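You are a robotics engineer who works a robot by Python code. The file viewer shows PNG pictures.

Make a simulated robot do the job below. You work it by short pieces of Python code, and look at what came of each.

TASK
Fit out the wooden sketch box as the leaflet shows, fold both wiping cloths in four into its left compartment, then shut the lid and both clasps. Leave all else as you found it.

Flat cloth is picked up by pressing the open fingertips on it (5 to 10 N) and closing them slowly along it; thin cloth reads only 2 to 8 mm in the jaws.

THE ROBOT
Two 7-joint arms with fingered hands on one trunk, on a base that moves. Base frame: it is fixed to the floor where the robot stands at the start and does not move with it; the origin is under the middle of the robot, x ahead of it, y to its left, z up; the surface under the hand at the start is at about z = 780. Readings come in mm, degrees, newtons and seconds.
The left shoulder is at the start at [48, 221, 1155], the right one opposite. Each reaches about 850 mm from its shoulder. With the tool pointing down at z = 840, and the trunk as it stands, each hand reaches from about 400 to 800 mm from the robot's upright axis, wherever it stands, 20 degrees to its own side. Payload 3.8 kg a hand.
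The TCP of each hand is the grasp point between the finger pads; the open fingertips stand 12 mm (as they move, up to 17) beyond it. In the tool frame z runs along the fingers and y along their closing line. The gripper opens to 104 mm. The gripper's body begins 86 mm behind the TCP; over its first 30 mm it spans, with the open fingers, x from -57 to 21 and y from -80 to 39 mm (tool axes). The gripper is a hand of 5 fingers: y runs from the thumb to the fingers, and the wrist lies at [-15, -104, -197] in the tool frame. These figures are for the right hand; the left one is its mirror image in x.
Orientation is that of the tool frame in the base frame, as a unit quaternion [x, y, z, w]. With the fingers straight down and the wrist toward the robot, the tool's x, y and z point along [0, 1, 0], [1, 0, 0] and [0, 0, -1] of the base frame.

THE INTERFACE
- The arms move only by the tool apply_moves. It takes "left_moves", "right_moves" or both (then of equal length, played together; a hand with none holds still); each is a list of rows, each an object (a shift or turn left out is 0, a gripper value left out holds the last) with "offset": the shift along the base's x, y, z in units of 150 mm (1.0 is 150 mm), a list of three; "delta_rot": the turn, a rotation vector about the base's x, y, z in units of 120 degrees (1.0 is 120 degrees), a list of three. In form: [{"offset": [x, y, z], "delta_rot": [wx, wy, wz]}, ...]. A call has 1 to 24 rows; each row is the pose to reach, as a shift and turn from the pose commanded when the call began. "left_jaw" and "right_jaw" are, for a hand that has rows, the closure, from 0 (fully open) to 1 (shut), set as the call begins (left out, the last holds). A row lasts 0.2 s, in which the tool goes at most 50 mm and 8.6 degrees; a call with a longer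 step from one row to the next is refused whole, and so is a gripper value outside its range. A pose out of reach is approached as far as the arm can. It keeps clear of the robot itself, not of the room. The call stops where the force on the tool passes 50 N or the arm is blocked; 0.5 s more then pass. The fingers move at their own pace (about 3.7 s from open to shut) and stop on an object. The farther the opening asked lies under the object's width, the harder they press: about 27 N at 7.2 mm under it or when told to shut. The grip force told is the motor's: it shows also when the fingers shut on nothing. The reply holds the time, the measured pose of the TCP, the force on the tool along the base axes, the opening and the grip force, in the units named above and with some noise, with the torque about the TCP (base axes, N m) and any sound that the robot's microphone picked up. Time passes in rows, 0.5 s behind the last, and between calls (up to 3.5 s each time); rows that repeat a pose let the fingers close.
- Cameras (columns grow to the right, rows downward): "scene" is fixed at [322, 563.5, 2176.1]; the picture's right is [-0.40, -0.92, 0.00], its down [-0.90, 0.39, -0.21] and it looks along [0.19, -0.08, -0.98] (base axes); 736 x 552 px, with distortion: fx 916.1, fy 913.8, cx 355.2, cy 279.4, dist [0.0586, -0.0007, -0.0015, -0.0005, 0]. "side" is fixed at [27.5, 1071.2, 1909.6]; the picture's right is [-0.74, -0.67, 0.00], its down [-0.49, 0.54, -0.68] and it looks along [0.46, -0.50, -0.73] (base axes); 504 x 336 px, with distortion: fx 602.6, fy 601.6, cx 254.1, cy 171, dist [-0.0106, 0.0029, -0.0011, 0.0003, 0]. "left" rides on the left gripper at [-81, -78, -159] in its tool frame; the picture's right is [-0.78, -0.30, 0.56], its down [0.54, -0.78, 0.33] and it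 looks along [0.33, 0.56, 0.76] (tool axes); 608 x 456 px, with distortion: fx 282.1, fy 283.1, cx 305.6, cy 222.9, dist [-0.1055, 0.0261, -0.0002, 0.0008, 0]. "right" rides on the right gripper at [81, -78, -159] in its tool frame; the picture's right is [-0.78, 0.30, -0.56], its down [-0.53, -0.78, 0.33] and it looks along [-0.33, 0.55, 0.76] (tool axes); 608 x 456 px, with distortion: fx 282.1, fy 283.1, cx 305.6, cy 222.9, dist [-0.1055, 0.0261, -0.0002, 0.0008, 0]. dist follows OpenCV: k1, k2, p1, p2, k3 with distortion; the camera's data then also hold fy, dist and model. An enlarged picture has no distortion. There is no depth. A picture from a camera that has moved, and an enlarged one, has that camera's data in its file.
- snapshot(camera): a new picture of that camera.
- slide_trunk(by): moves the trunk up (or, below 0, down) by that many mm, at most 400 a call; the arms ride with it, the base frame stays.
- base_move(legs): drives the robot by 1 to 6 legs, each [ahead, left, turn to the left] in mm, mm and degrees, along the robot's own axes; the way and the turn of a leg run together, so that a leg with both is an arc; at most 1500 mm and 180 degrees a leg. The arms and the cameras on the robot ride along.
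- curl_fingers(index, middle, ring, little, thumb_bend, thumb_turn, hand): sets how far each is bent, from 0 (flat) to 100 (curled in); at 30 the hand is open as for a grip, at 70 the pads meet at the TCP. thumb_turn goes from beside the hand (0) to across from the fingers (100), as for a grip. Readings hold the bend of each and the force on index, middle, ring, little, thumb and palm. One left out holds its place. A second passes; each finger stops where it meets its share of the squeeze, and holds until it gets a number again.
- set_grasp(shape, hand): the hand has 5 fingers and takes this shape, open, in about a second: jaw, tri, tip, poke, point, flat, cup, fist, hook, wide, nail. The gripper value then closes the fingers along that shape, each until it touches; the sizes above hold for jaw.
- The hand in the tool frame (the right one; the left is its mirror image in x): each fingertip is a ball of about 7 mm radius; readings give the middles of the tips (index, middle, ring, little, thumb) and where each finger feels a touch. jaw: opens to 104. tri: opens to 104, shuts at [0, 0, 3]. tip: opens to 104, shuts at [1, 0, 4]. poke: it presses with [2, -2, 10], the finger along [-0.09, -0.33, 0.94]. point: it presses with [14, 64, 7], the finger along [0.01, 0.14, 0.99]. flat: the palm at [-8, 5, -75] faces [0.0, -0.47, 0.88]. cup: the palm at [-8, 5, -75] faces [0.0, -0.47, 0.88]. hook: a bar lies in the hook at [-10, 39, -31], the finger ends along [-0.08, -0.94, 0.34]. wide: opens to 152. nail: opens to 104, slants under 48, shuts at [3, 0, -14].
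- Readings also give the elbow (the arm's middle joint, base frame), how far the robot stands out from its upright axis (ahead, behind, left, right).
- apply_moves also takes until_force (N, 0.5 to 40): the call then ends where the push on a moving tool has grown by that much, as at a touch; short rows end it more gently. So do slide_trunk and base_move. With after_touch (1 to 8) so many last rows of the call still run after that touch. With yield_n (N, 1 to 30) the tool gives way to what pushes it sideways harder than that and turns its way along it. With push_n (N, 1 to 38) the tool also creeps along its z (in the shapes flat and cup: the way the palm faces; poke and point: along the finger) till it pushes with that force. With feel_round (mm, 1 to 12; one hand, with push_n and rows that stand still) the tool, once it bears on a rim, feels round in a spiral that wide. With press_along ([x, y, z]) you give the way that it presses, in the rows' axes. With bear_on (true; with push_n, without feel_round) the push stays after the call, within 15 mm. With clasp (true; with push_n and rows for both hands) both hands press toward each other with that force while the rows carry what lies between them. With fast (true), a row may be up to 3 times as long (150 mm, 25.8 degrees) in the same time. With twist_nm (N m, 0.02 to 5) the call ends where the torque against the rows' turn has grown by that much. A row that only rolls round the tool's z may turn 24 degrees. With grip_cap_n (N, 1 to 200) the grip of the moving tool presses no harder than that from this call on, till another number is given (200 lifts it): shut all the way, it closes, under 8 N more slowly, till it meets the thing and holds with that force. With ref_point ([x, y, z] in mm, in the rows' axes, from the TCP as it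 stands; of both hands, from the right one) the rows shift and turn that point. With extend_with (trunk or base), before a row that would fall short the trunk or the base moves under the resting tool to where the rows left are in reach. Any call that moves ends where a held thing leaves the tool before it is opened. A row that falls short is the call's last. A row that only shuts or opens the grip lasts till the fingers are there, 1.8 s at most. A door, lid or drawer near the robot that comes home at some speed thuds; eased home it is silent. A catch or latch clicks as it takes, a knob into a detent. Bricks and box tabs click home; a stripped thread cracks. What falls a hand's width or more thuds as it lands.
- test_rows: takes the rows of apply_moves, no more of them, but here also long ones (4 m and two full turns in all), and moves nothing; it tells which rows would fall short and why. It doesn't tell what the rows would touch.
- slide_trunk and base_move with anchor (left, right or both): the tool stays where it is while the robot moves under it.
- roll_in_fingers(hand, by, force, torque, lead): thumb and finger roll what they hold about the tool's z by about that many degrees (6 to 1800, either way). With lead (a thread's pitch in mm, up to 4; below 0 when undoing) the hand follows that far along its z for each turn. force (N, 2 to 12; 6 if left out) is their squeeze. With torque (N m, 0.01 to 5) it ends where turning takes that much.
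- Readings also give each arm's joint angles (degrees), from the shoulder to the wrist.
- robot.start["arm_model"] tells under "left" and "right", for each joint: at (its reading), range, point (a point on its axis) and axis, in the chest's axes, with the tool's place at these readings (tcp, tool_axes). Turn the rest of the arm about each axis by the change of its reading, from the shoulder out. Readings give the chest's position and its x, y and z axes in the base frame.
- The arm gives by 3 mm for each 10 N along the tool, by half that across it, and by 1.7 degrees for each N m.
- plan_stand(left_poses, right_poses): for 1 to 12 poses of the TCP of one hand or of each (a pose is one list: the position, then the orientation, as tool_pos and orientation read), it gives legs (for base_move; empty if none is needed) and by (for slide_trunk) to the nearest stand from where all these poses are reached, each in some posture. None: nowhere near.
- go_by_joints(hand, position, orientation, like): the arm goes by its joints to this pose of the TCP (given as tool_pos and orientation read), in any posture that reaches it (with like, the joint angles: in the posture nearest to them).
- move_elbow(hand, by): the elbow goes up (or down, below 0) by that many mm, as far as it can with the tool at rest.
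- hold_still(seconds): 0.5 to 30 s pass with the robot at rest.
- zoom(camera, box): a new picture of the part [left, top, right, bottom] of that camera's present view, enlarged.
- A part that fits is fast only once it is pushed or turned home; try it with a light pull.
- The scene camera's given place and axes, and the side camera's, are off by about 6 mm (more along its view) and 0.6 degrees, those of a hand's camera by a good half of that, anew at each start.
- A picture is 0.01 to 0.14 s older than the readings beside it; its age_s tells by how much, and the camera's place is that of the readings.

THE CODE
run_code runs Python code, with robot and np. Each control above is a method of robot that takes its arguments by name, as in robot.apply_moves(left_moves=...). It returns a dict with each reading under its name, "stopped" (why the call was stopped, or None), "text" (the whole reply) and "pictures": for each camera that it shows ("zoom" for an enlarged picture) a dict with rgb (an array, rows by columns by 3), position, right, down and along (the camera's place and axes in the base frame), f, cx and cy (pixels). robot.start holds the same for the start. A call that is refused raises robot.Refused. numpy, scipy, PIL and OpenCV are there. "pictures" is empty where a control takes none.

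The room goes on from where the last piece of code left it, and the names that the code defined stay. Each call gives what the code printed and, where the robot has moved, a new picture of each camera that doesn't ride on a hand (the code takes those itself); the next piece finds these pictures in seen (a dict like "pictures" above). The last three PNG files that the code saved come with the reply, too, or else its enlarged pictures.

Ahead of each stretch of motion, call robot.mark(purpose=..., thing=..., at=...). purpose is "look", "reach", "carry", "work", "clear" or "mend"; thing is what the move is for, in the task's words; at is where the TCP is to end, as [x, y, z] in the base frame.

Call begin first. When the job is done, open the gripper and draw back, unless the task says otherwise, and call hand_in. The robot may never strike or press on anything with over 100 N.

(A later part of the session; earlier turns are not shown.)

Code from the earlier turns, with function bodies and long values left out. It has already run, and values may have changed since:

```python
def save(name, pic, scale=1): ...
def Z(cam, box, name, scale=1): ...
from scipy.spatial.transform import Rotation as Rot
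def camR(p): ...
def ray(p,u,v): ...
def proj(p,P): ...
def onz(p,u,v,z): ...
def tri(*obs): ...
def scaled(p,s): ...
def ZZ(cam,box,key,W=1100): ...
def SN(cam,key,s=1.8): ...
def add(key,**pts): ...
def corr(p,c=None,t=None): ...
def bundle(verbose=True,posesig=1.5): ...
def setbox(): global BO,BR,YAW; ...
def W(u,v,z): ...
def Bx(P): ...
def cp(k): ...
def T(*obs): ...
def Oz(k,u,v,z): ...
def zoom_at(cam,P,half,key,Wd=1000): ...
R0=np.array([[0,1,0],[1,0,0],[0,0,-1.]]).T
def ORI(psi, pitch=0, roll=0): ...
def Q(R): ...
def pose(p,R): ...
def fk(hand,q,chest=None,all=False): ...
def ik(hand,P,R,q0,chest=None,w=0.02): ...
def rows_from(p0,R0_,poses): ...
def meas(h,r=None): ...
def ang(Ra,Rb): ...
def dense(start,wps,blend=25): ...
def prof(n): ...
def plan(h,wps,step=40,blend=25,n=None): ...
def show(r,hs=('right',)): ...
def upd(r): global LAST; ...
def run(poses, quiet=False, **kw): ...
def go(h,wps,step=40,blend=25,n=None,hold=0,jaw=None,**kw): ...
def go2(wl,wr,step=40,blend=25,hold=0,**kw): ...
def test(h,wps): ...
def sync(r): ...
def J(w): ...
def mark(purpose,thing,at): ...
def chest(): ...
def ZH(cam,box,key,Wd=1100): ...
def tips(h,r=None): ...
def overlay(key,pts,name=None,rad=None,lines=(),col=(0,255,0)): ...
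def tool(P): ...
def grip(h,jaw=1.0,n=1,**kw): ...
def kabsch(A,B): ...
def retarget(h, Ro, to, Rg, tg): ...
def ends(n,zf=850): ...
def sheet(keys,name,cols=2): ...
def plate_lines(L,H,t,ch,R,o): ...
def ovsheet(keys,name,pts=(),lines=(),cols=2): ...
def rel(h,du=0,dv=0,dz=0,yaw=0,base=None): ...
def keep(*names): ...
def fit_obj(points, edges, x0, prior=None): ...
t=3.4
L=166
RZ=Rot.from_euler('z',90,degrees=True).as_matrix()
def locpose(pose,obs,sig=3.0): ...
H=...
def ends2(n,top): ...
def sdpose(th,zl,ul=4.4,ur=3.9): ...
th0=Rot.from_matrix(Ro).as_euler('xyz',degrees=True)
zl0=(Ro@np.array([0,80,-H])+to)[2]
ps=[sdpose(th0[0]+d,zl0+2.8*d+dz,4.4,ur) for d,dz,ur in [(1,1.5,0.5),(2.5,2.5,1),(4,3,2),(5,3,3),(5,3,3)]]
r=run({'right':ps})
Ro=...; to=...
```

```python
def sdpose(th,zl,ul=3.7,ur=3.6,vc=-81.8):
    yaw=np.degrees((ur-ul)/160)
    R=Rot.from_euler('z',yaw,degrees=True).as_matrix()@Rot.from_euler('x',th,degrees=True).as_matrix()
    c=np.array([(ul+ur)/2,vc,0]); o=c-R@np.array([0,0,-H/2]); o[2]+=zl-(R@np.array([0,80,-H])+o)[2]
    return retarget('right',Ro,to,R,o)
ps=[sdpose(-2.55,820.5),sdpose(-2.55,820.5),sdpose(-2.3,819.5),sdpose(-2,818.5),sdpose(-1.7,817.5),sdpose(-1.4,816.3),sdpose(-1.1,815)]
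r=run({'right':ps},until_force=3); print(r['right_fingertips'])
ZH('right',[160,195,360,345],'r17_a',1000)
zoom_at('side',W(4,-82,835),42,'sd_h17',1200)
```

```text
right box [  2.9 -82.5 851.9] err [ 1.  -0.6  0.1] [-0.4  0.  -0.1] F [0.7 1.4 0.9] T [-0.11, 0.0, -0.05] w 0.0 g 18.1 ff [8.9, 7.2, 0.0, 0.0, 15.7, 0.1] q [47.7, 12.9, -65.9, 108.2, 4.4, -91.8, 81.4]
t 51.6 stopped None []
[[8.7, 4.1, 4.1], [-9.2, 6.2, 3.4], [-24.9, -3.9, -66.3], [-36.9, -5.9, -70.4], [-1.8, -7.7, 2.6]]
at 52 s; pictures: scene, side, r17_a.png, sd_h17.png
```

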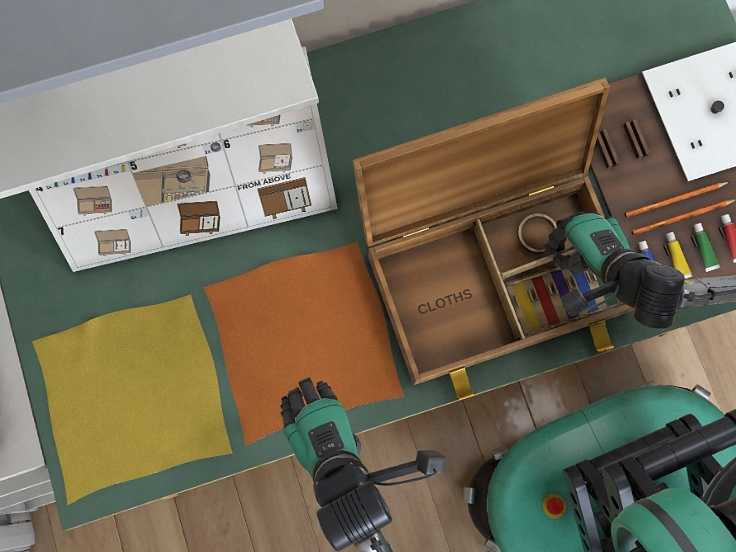

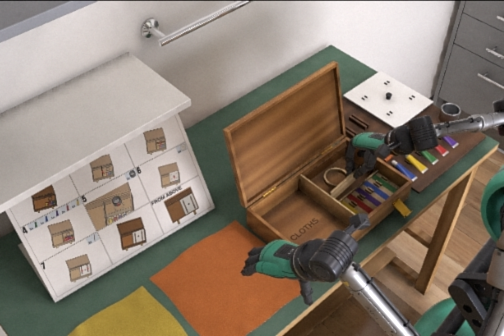

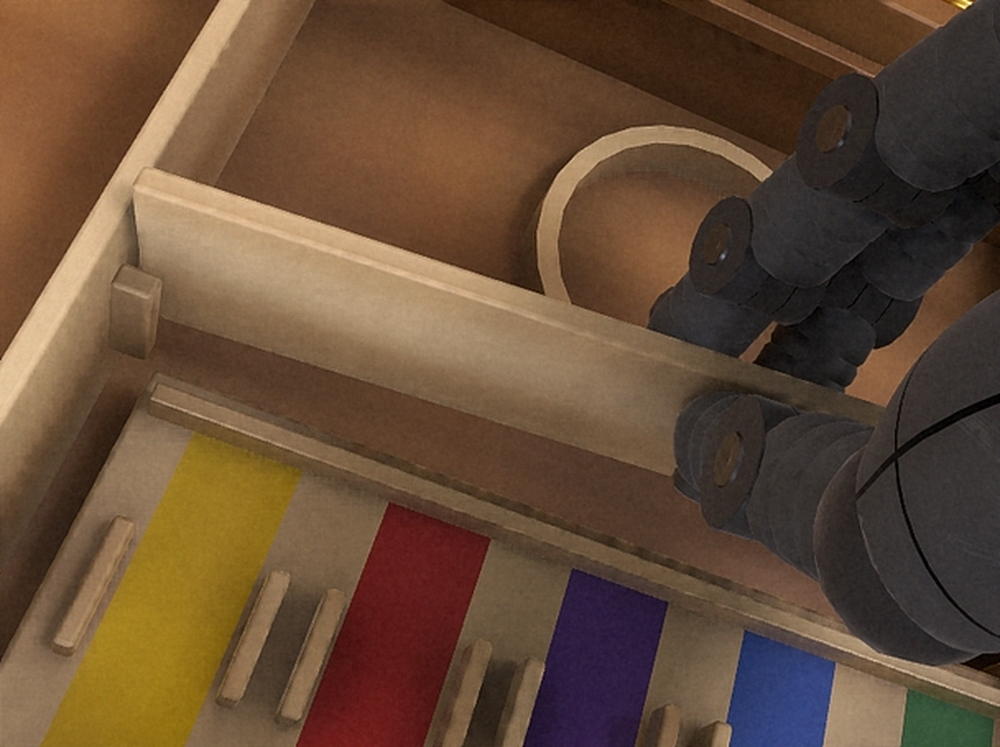

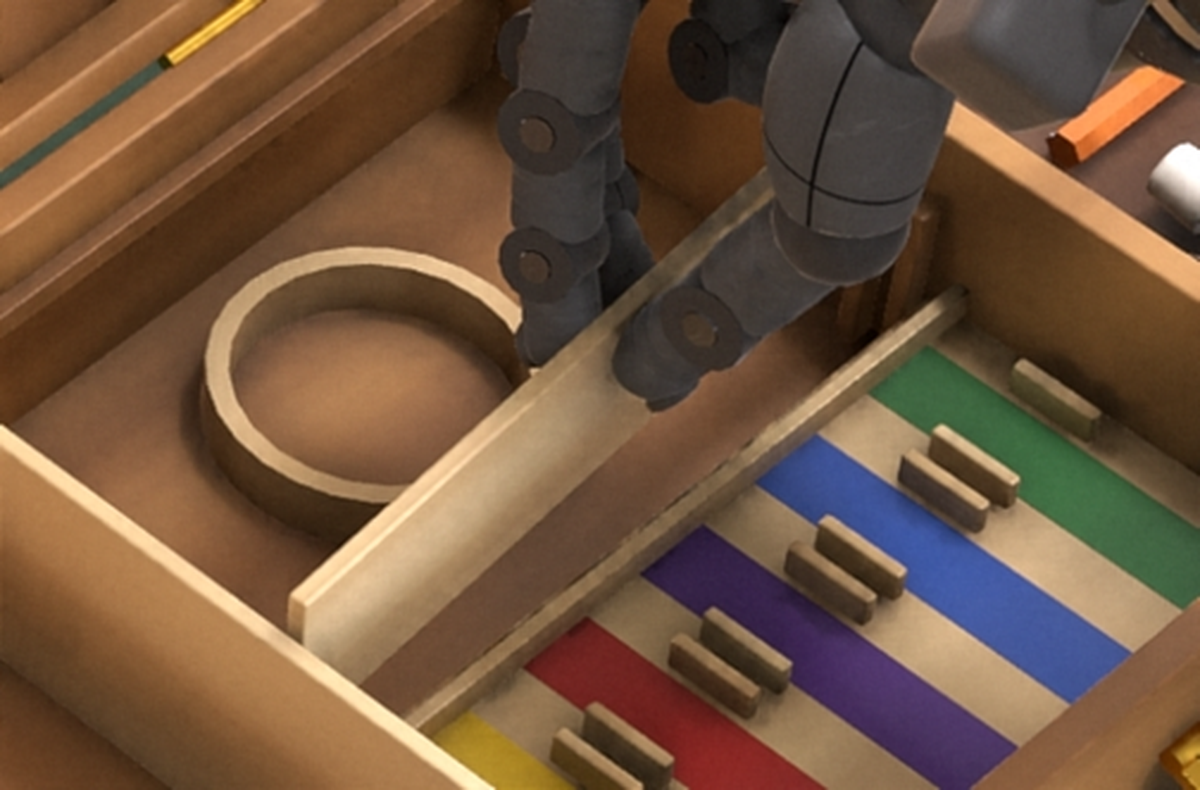

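```python
zoom_at('scene',W(4,-45,835),42,'sc_h17',1200)
zoom_at('side',W(4,-163,832),14,'sd_h17c',1000)
locpose('r17',[('r17_a',(194,432),'sy1'),('r17_a',(300,471),'sy2'),('r17_a',(389,503),'sr1'),('r17_a',(489,539),'sr2'),('r17_a',(572,568),'sp1'),('r17_a',(667,602),'sp2')])
```

```text
r17 offset(box) [2.  2.1 0.1] res [0.4 0.3 0.2 0.1 0.3 0.3]
at 52 s; pictures: sc_h17.png, sd_h17c.png
```

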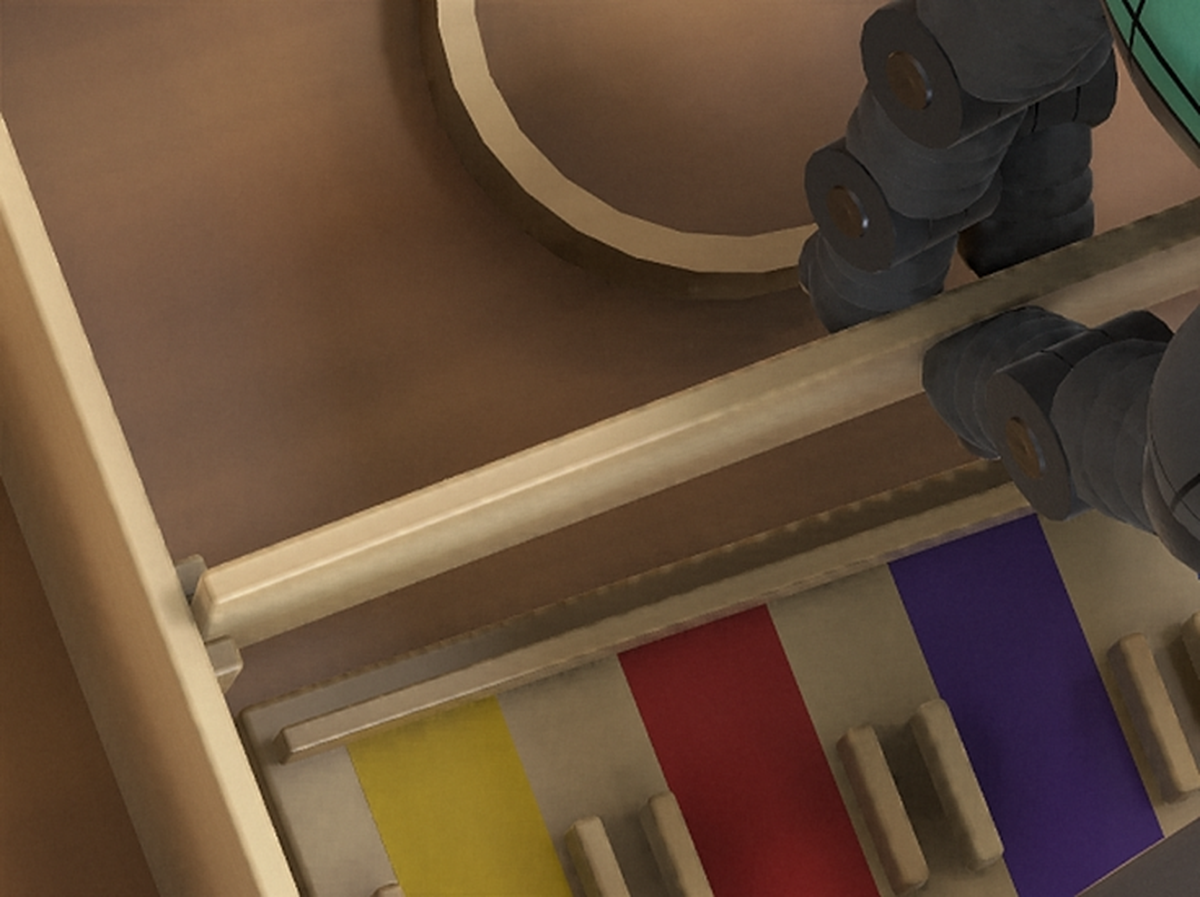

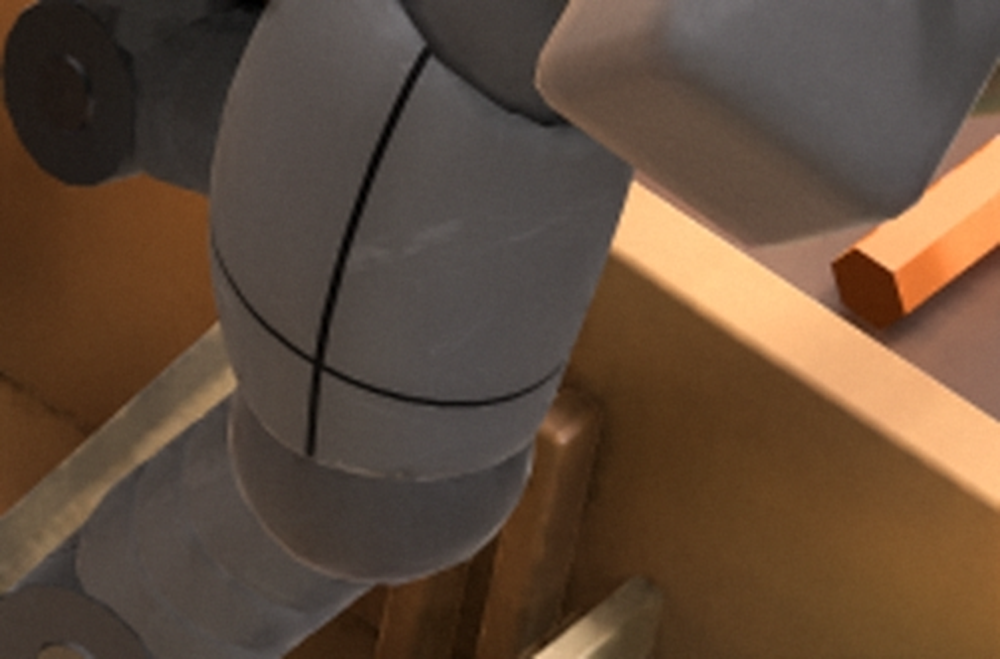

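```python
Ro,to=fit_obj([('sc_h17',(209,587),(0,83,0)),('r17_a',(140,176),(0,83,0)),('sd_h17',(296,601),(0,83,0))],
 [('sc_h17',[(212,569),(830,333),(1195,199)],(t/2,83,0),(t/2,-83,0)),('sd_h17',[(300,587),(535,375),(764,169)],(t/2,83,0),(t/2,-83,0)),('sd_h17c',[(20,500),(218,323)],(t/2,83,0),(t/2,-83,0)),
  ('sc_h17',[(240,646),(925,392)],(-t/2,83,-H),(-t/2,-83,-H)),('sd_h17',[(362,686),(655,413)],(-t/2,83,-H),(-t/2,-83,-H)),
  ('r17_a',[(152,167),(570,304),(885,407)],(t/2,83,0),(t/2,-83,0)),('r17_a',[(165,317),(672,475)],(-t/2,83,-H),(-t/2,-83,-H))],[4,-82,857,0,0,0])
print('feet',Ro@np.array([0,80,-H])+to,Ro@np.array([0,-80,-H])+to)
print([Oz('sc_h17',*uv,828) for uv in [(192,570),(228,652)]])
print(Rot.from_matrix(BR.T@meas('right')[1]@R0.T).as_euler('xyz',degrees=True))
```

```text
fit t [  3.4 -80.1 859.2] rot [-6.06, -2.02, 1.0] res [-0.  -0.1  0.  -0.2  0.2 -0.1  0.  -0.1  0.1 -0.   0.4  0.2 -0.4 -0.2 -0.1 -0.1 -0.2 -0.5 -0.7 -0.3  0.6  0.3  0.  -0.1  0.6  0.4]
feet [  3.7  -5.  809.5] [   6.2 -164.   826.5]
[array([  8. ,  -1.4, 828. ]), array([ -1.5,  -1.9, 828. ])]
[12.6 -4.3 -4.5]
at 52 s; pictures: none, as the robot has not moved
```

```python
ps=[sdpose(-5,814,3.4,5,-81.6),sdpose(-3.8,819,3.4,4,-81.3),sdpose(-3.2,822,3.4,3.6,-81.3),sdpose(-3.2,822,3.4,3.6,-81.3)]
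r=run({'right':ps}); print(r['right_fingertips'])
ZH('right',[160,195,360,345],'r18_a',1000)
zoom_at('scene',W(4,-45,835),42,'sc_h18',1200)
zoom_at('side',W(4,-82,835),42,'sd_h18',1200)
```

```text
right box [  1.9 -82.5 860.2] err [ 0.2 -1.  -0.3] [-0.1 -0.2  0.1] F [ 0.1  0.1 -0.4] T [0.0, 0.01, -0.01] w 0.0 g 18.1 ff [8.9, 6.6, 0.0, 0.1, 15.6, 0.0] q [46.8, 13.4, -63.4, 109.7, 6.5, -91.3, 82.0]
t 52.6 stopped None []
[[8.7, 4.1, 4.1], [-9.2, 5.8, 3.2], [-24.9, -3.9, -66.3], [-36.9, -5.9, -70.4], [-1.8, -7.9, 1.8]]
at 53 s; pictures: scene, side, r18_a.png, sc_h18.png, sd_h18.png
```

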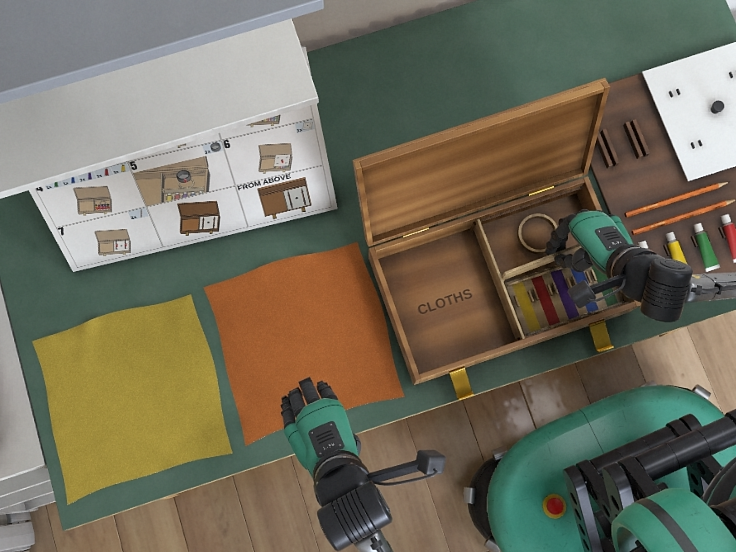

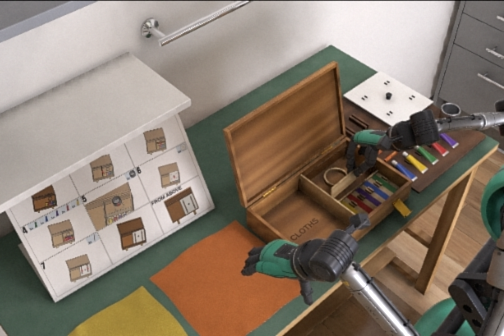

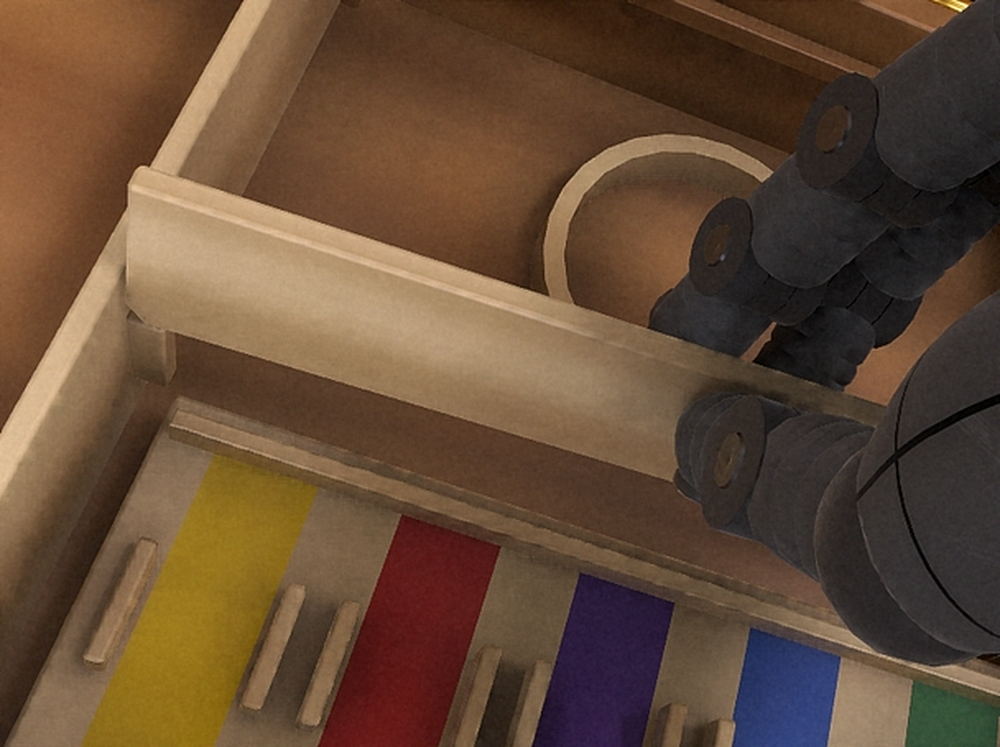

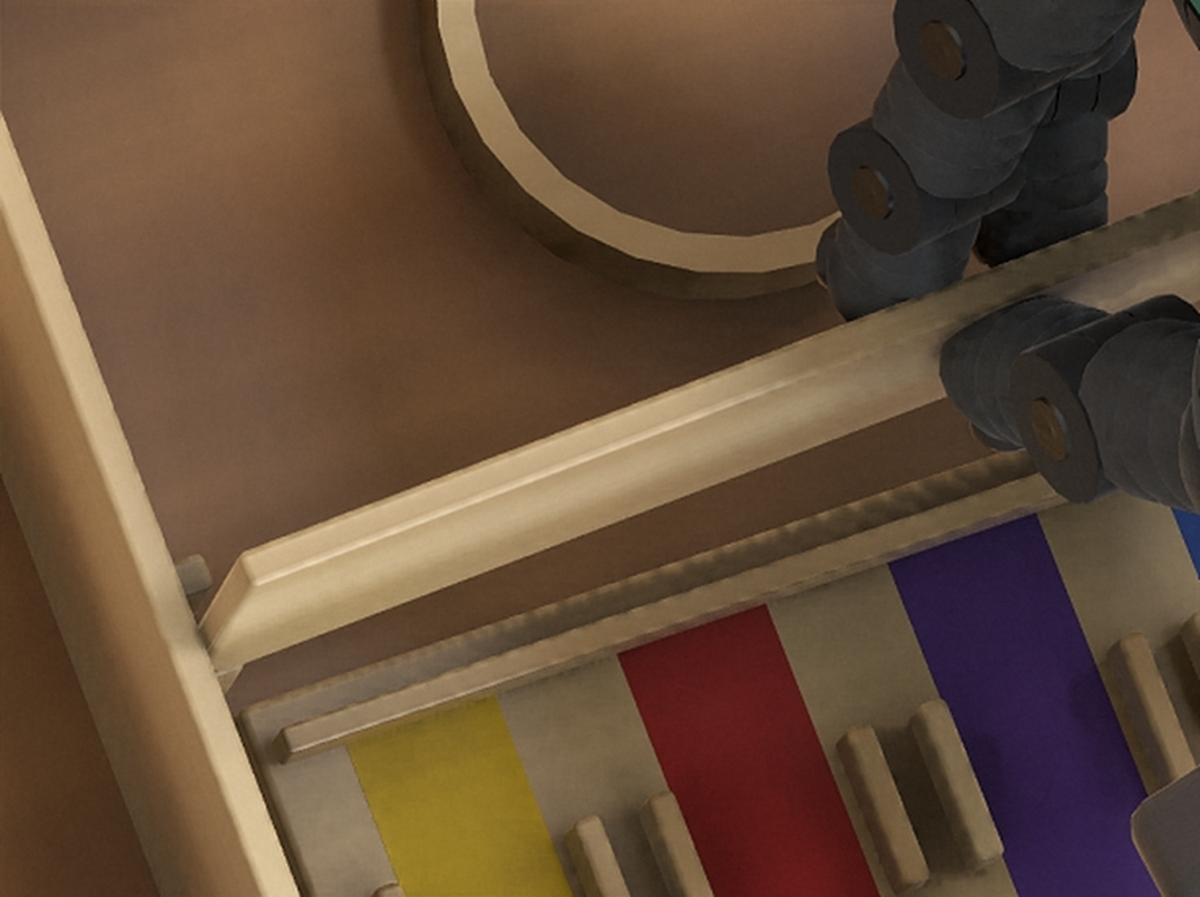

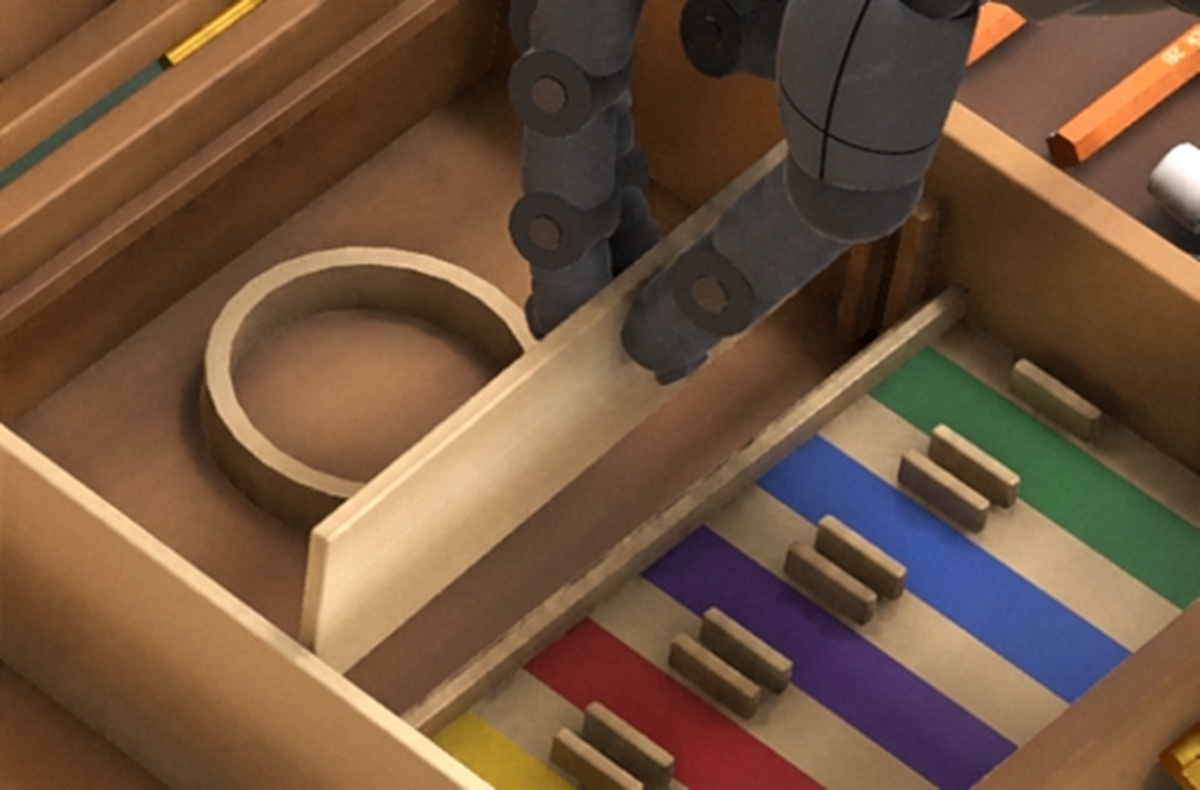

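```python
locpose('r18',[('r18_a',(214,454),'sy1'),('r18_a',(316,487),'sy2'),('r18_a',(402,516),'sr1'),('r18_a',(500,548),'sr2'),('r18_a',(581,573),'sp1'),('r18_a',(675,603),'sp2')])
Ro,to=fit_obj([('sc_h18',(246,569),(0,83,0)),('r18_a',(135,175),(0,83,0)),('sd_h18',(318,536),(0,83,0))],
 [('sc_h18',[(248,551),(845,322),(1195,191)],(t/2,83,0),(t/2,-83,0)),('sd_h18',[(322,521),(540,341),(783,140)],(t/2,83,0),(t/2,-83,0)),
  ('sc_h18',[(245,664),(945,398)],(-t/2,83,-H),(-t/2,-83,-H)),('sd_h18',[(342,672),(715,358)],(-t/2,83,-H),(-t/2,-83,-H)),
  ('r18_a',[(146,166),(572,304),(885,406)],(t/2,83,0),(t/2,-83,0)),('r18_a',[(150,323),(672,483)],(-t/2,83,-H),(-t/2,-83,-H))],[4,-82,857,0,0,0])
print('feet',Ro@np.array([0,80,-H])+to,Ro@np.array([0,-80,-H])+to)
print('rib',T(('r17_a',143,283),('sc_h17',228,652)), T(('r17_a',157,293),('sc_h17',241,662)))
print([Oz('sc_h18',*uv,823) for uv in [(200,554),(211,582)]],[Oz('sc_h17',*uv,823) for uv in [(232,636),(243,664)]])
print([Oz('sc_ribR',*uv,828) for uv in [(349,272),(361,302),(378,348),(389,377)]])
```

```text
r18 offset(box) [ 2.4  2.6 -1.2] res [0.3 0.4 0.3 0.2 0.3 0.3]
fit t [  2.9 -81.  867.4] rot [0.53, 1.06, 2.08] res [-0.  -0.1  0.  -0.1  0.3  0.   0.  -0.1  0.1 -0.   0.4  0.3 -0.1 -0.1 -0.1 -0.7 -0.5  0.6  0.6  0.  -0.1 -0.3  0.4 -0.2]
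feet [ -0.8  -0.6 826.7] [   5.  -160.5  825.1]
rib (array([ -1.7,  -1.6, 829. ]), [0.1, 0.1]) (array([ -2.4,  -3.3, 827.5]), [0.6, 0.6])
[array([ 10.2,  -3.9, 823. ]), array([  7.,  -4., 823.])] [array([  0.8,  -4. , 823. ]), array([ -2.4,  -4. , 823. ])]
[array([   9.9, -160.8,  828. ]), array([   6.2, -160.8,  828. ]), array([   0.6, -160.6,  828. ]), array([  -3. , -160.5,  828. ])]
at 53 s; pictures: none, as the robot has not moved
```

```python
ps=[sdpose(1.3,828.8,-0.5,4.6,-81.3),sdpose(1.3,828.8,2,4.2,-81.4),sdpose(1.3,828.5,3.3,3.8,-81.4),sdpose(1.3,828.5,3.3,3.8,-81.4)]
r=run({'right':ps}); print(r['right_fingertips'])
ZH('right',[160,195,360,345],'r19_a',1000)
zoom_at('scene',W(4,-45,835),42,'sc_h19',1200)
zoom_at('side',W(4,-82,835),42,'sd_h19',1200)
```

```text
right box [  3.2 -82.7 860.8] err [ 0.8 -0.5 -0.4] [ 0.1 -0.1  0.1] F [ 0.  -0.1 -0.3] T [0.01, -0.02, 0.0] w 0.0 g 18.1 ff [10.0, 6.0, 0.0, 0.0, 15.9, 0.0] q [46.2, 13.2, -63.6, 109.9, 4.5, -91.6, 84.0]
t 53.6 stopped None []
[[6.5, 3.9, 4.0], [-8.4, 6.0, 3.9], [-24.9, -3.9, -66.3], [-36.9, -5.9, -70.4], [-1.1, -9.6, 2.4]]
at 54 s; pictures: scene, side, r19_a.png, sc_h19.png, sd_h19.png
```

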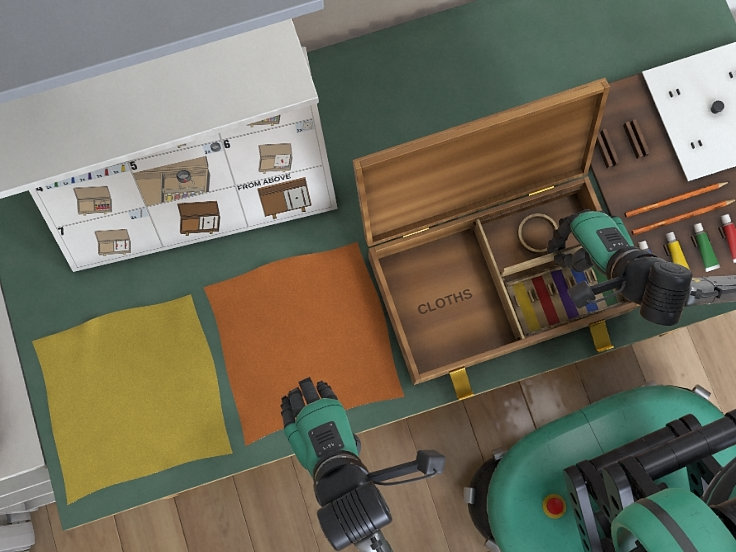

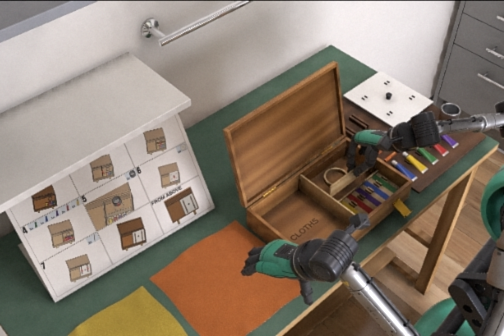

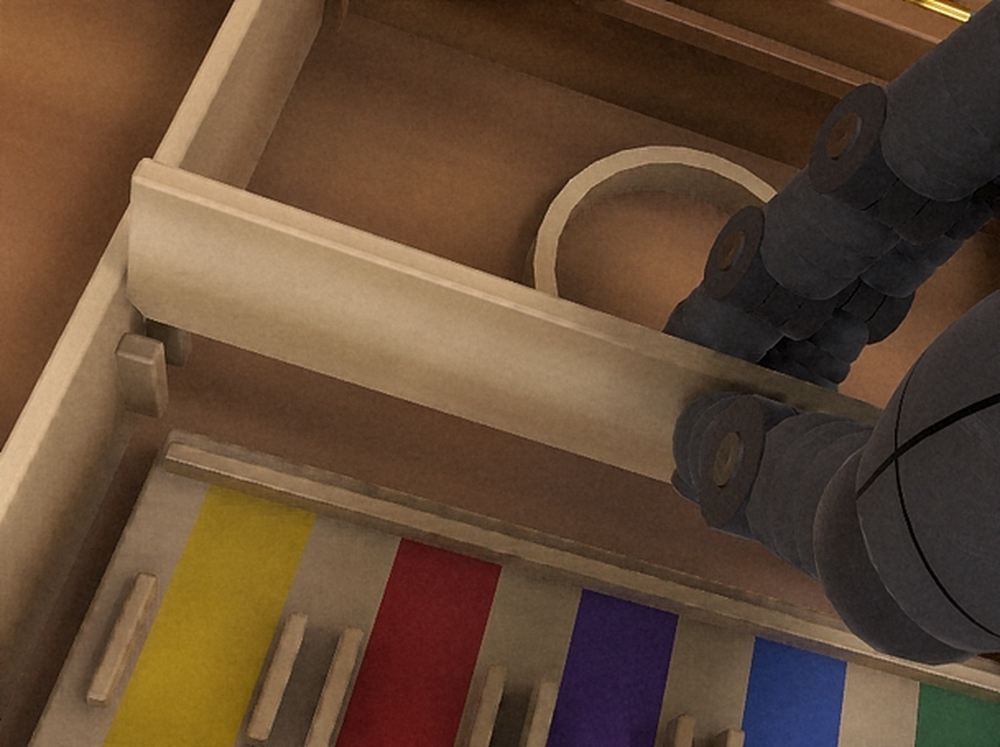

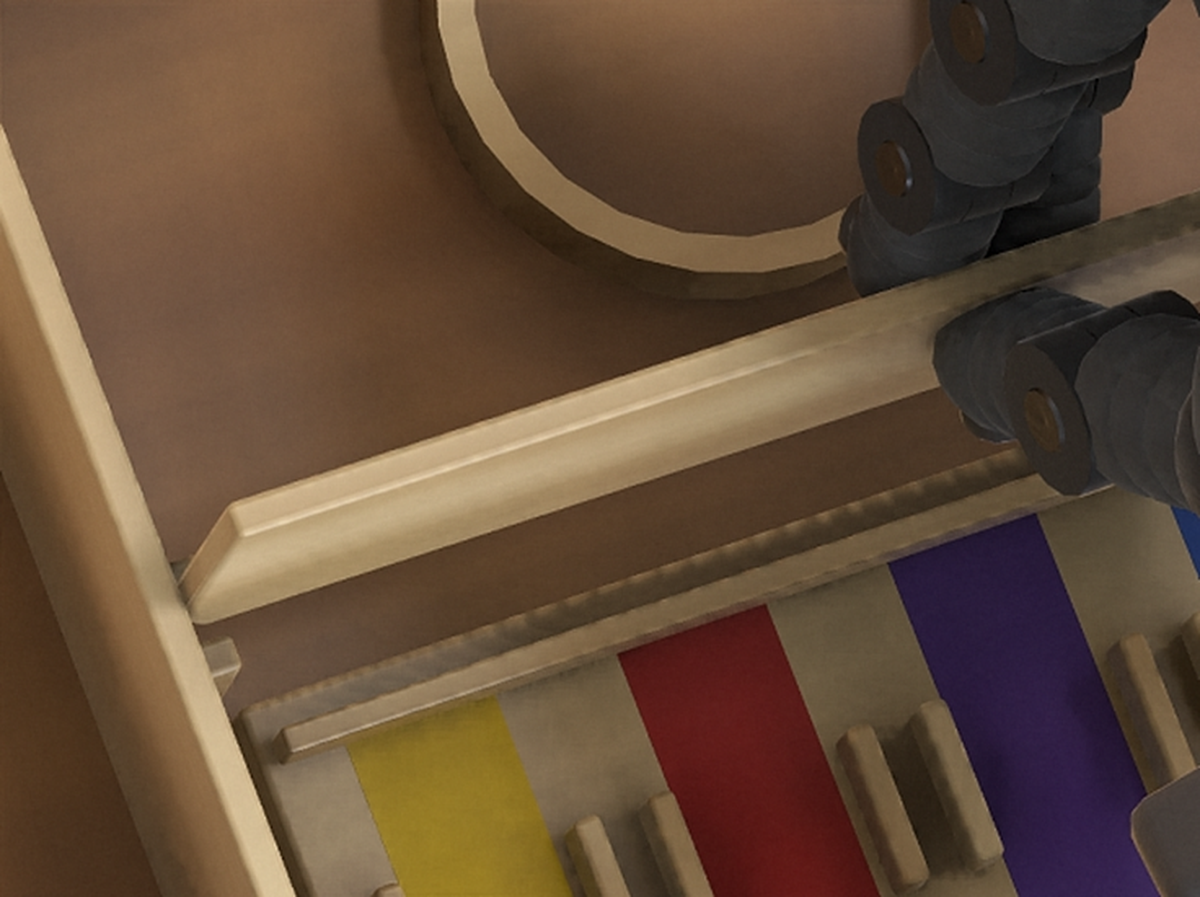

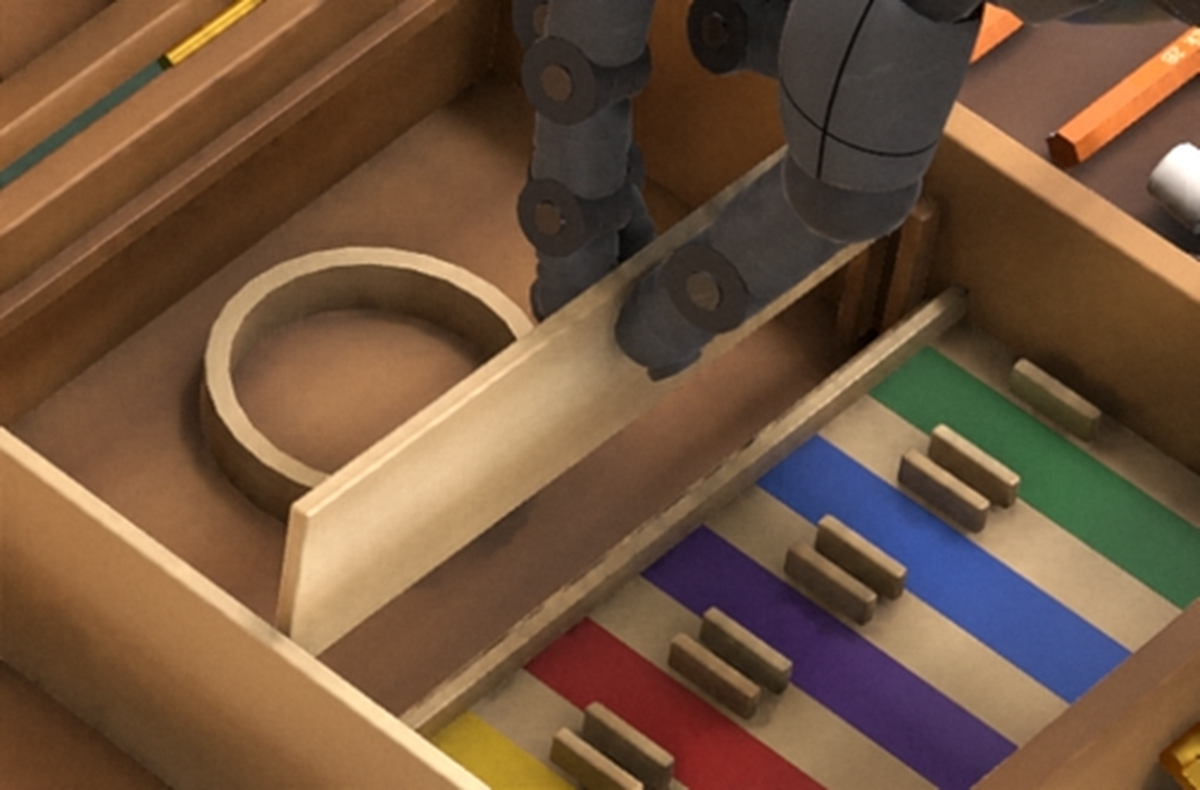

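```python
locpose('r19',[('r19_a',(208,486),'sy1'),('r19_a',(314,513),'sy2'),('r19_a',(402,539),'sr1'),('r19_a',(501,565),'sr2'),('r19_a',(583,589),'sp1'),('r19_a',(678,615),'sp2')])
Ro,to=fit_obj([('sc_h19',(235,519),(0,83,0)),('r19_a',(139,167),(0,83,0)),('sd_h19',(298,509),(0,83,0))],
 [('sc_h19',[(237,501),(862,298),(1195,191)],(t/2,83,0),(t/2,-83,0)),('sd_h19',[(305,494),(540,322),(783,146)],(t/2,83,0),(t/2,-83,0)),
  ('sc_h19',[(215,622),(937,387)],(-t/2,83,-H),(-t/2,-83,-H)),('sd_h19',[(318,657),(680,379),(866,246)],(-t/2,83,-H),(-t/2,-83,-H)),
  ('r19_a',[(152,159),(560,298),(882,407)],(t/2,83,0),(t/2,-83,0)),('r19_a',[(150,319),(672,485)],(-t/2,83,-H),(-t/2,-83,-H))],[4,-82,857,0,0,0])
print('feet',Ro@np.array([0,80,-H])+to,Ro@np.array([0,-80,-H])+to)
print([Oz('sc_h19',*uv,828) for uv in [(190,557),(230,638),(241,667)]])
```

```text
r19 offset(box) [ 2.5  2.5 -1.2] res [0.2 0.5 0.1 0.2 0.3 0.3]
fit t [  3.8 -81.4 868.6] rot [1.14, 0.66, -0.62] res [-0.1 -0.2  0.  -0.2  0.3 -0.  -0.1 -0.  -0.   0.1  0.3  0.2 -0.  -0.1 -0.4 -0.6 -0.4 -0.   1.   0.2  0.1 -0.3 -0.5  0.3 -0.2]
feet [  4.2  -0.6 828.7] [   2.5 -160.5  825.6]
[array([  9.4,  -1.7, 828. ]), array([ -0.1,  -2.6, 828. ]), array([ -3.4,  -2.6, 828. ])]
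at 54 s; pictures: none, as the robot has not moved
```

```python
mark('carry','short divider',W(4,-82,822))
ps=[sdpose(1.1,z,3.2,3.4,-81.5) for z in (828.7,828.2,827,825.5,824,822.5,821)]
r=run({'right':ps},until_force=3); print(r['right_fingertips'])
ZH('right',[160,195,360,345],'r20_a',1000)
zoom_at('side',W(4,-82,835),42,'sd_h20',1200)
overlay('sd_h20',[],lines=plate_lines(L,H,t,3.5,Rot.from_euler('x',1.1,degrees=True).as_matrix()@RZ,np.array([3.3,-81.9,860.9])))
```

```text
right box [  2.8 -84.5 859.7] err [0. 0. 0.] [0. 0. 0.] F [ 0.2  0.1 -0.1] T [0.0, 0.04, 0.0] w 0.0 g 17.9 ff [7.5, 7.7, 0.0, 0.0, 15.3, 0.0] q [46.0, 13.8, -63.8, 110.3, 4.2, -91.1, 83.7]
t 54.9 stopped stopped in row 4 (right hand): the force on the tool changed by as much as was asked; the commanded pose now lies on the row's line, as far along as the tool got []
[[10.0, 4.2, 3.9], [-8.4, 6.0, 3.9], [-24.9, -3.9, -66.3], [-36.9, -5.9, -70.4], [-0.2, -9.4, 3.1]]
at 55 s; pictures: scene, side, r20_a.png, sd_h20.png
```

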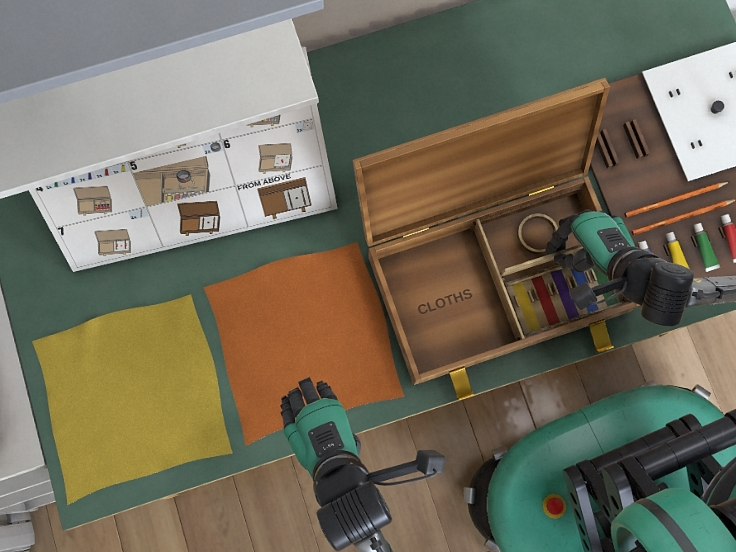

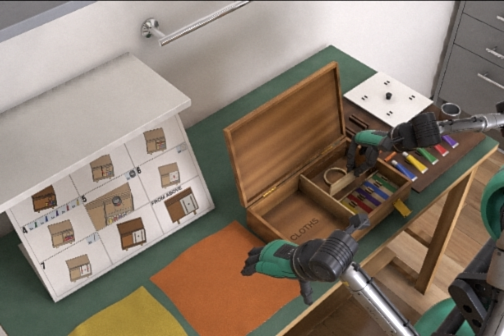

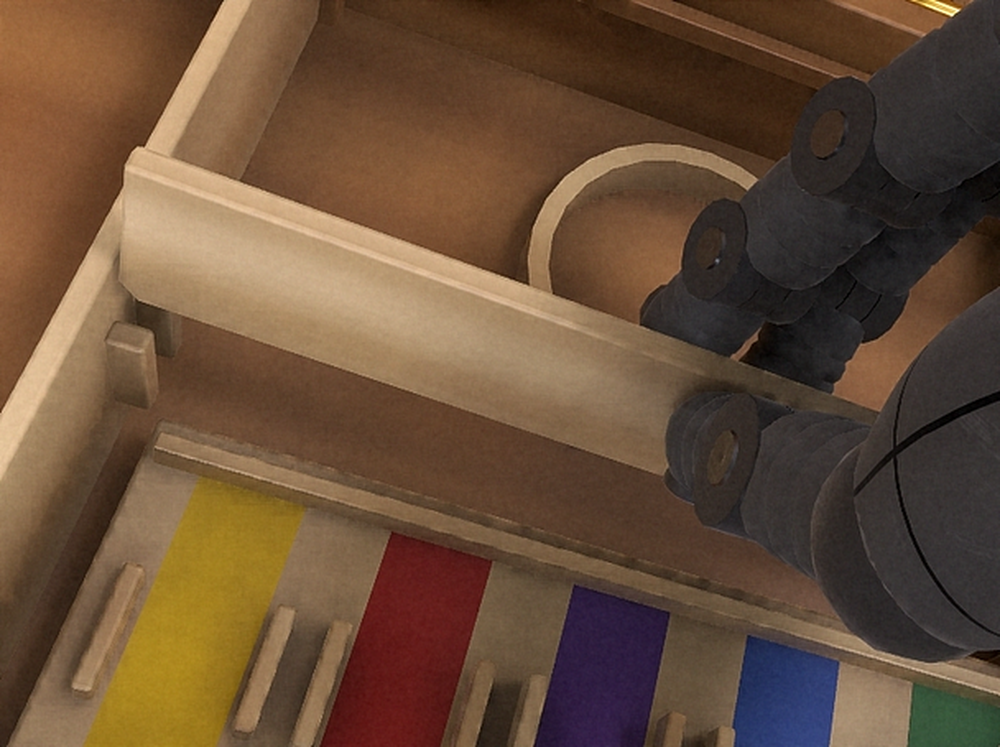

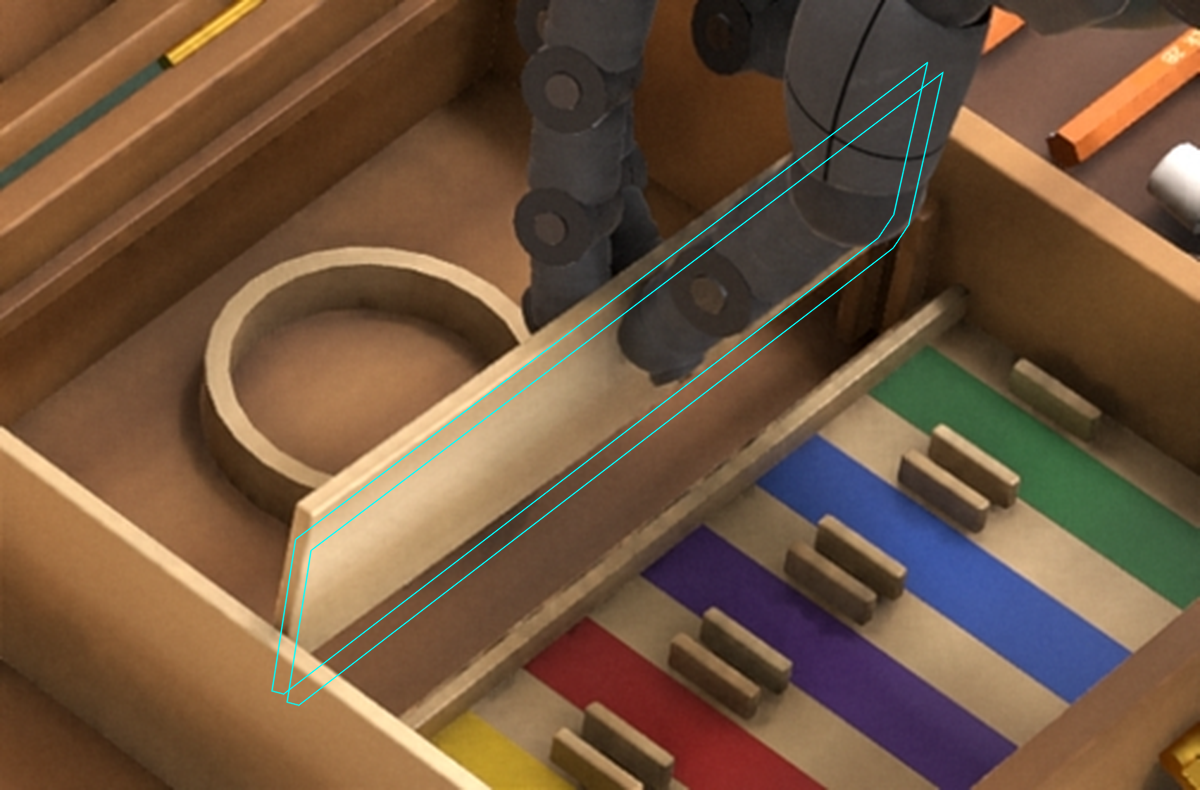

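```python
zoom_at('scene',W(4,-45,835),42,'sc_h20',1200)
ZH('right',[168,225,228,270],'r20_c',1000)
zoom_at('side',W(4,-163,832),14,'sd_h20c',1000)
locpose('r20',[('r20_a',(198,477),'sy1'),('r20_a',(304,507),'sy2'),('r20_a',(392,532),'sr1'),('r20_a',(491,561),'sr2'),('r20_a',(574,585),'sp1'),('r20_a',(670,612),'sp2')])
```

```text
r20 offset(box) [ 2.3  2.5 -1. ] res [0.2 0.4 0.2 0.  0.3 0.4]
at 55 s; pictures: sc_h20.png, r20_c.png, sd_h20c.png
```

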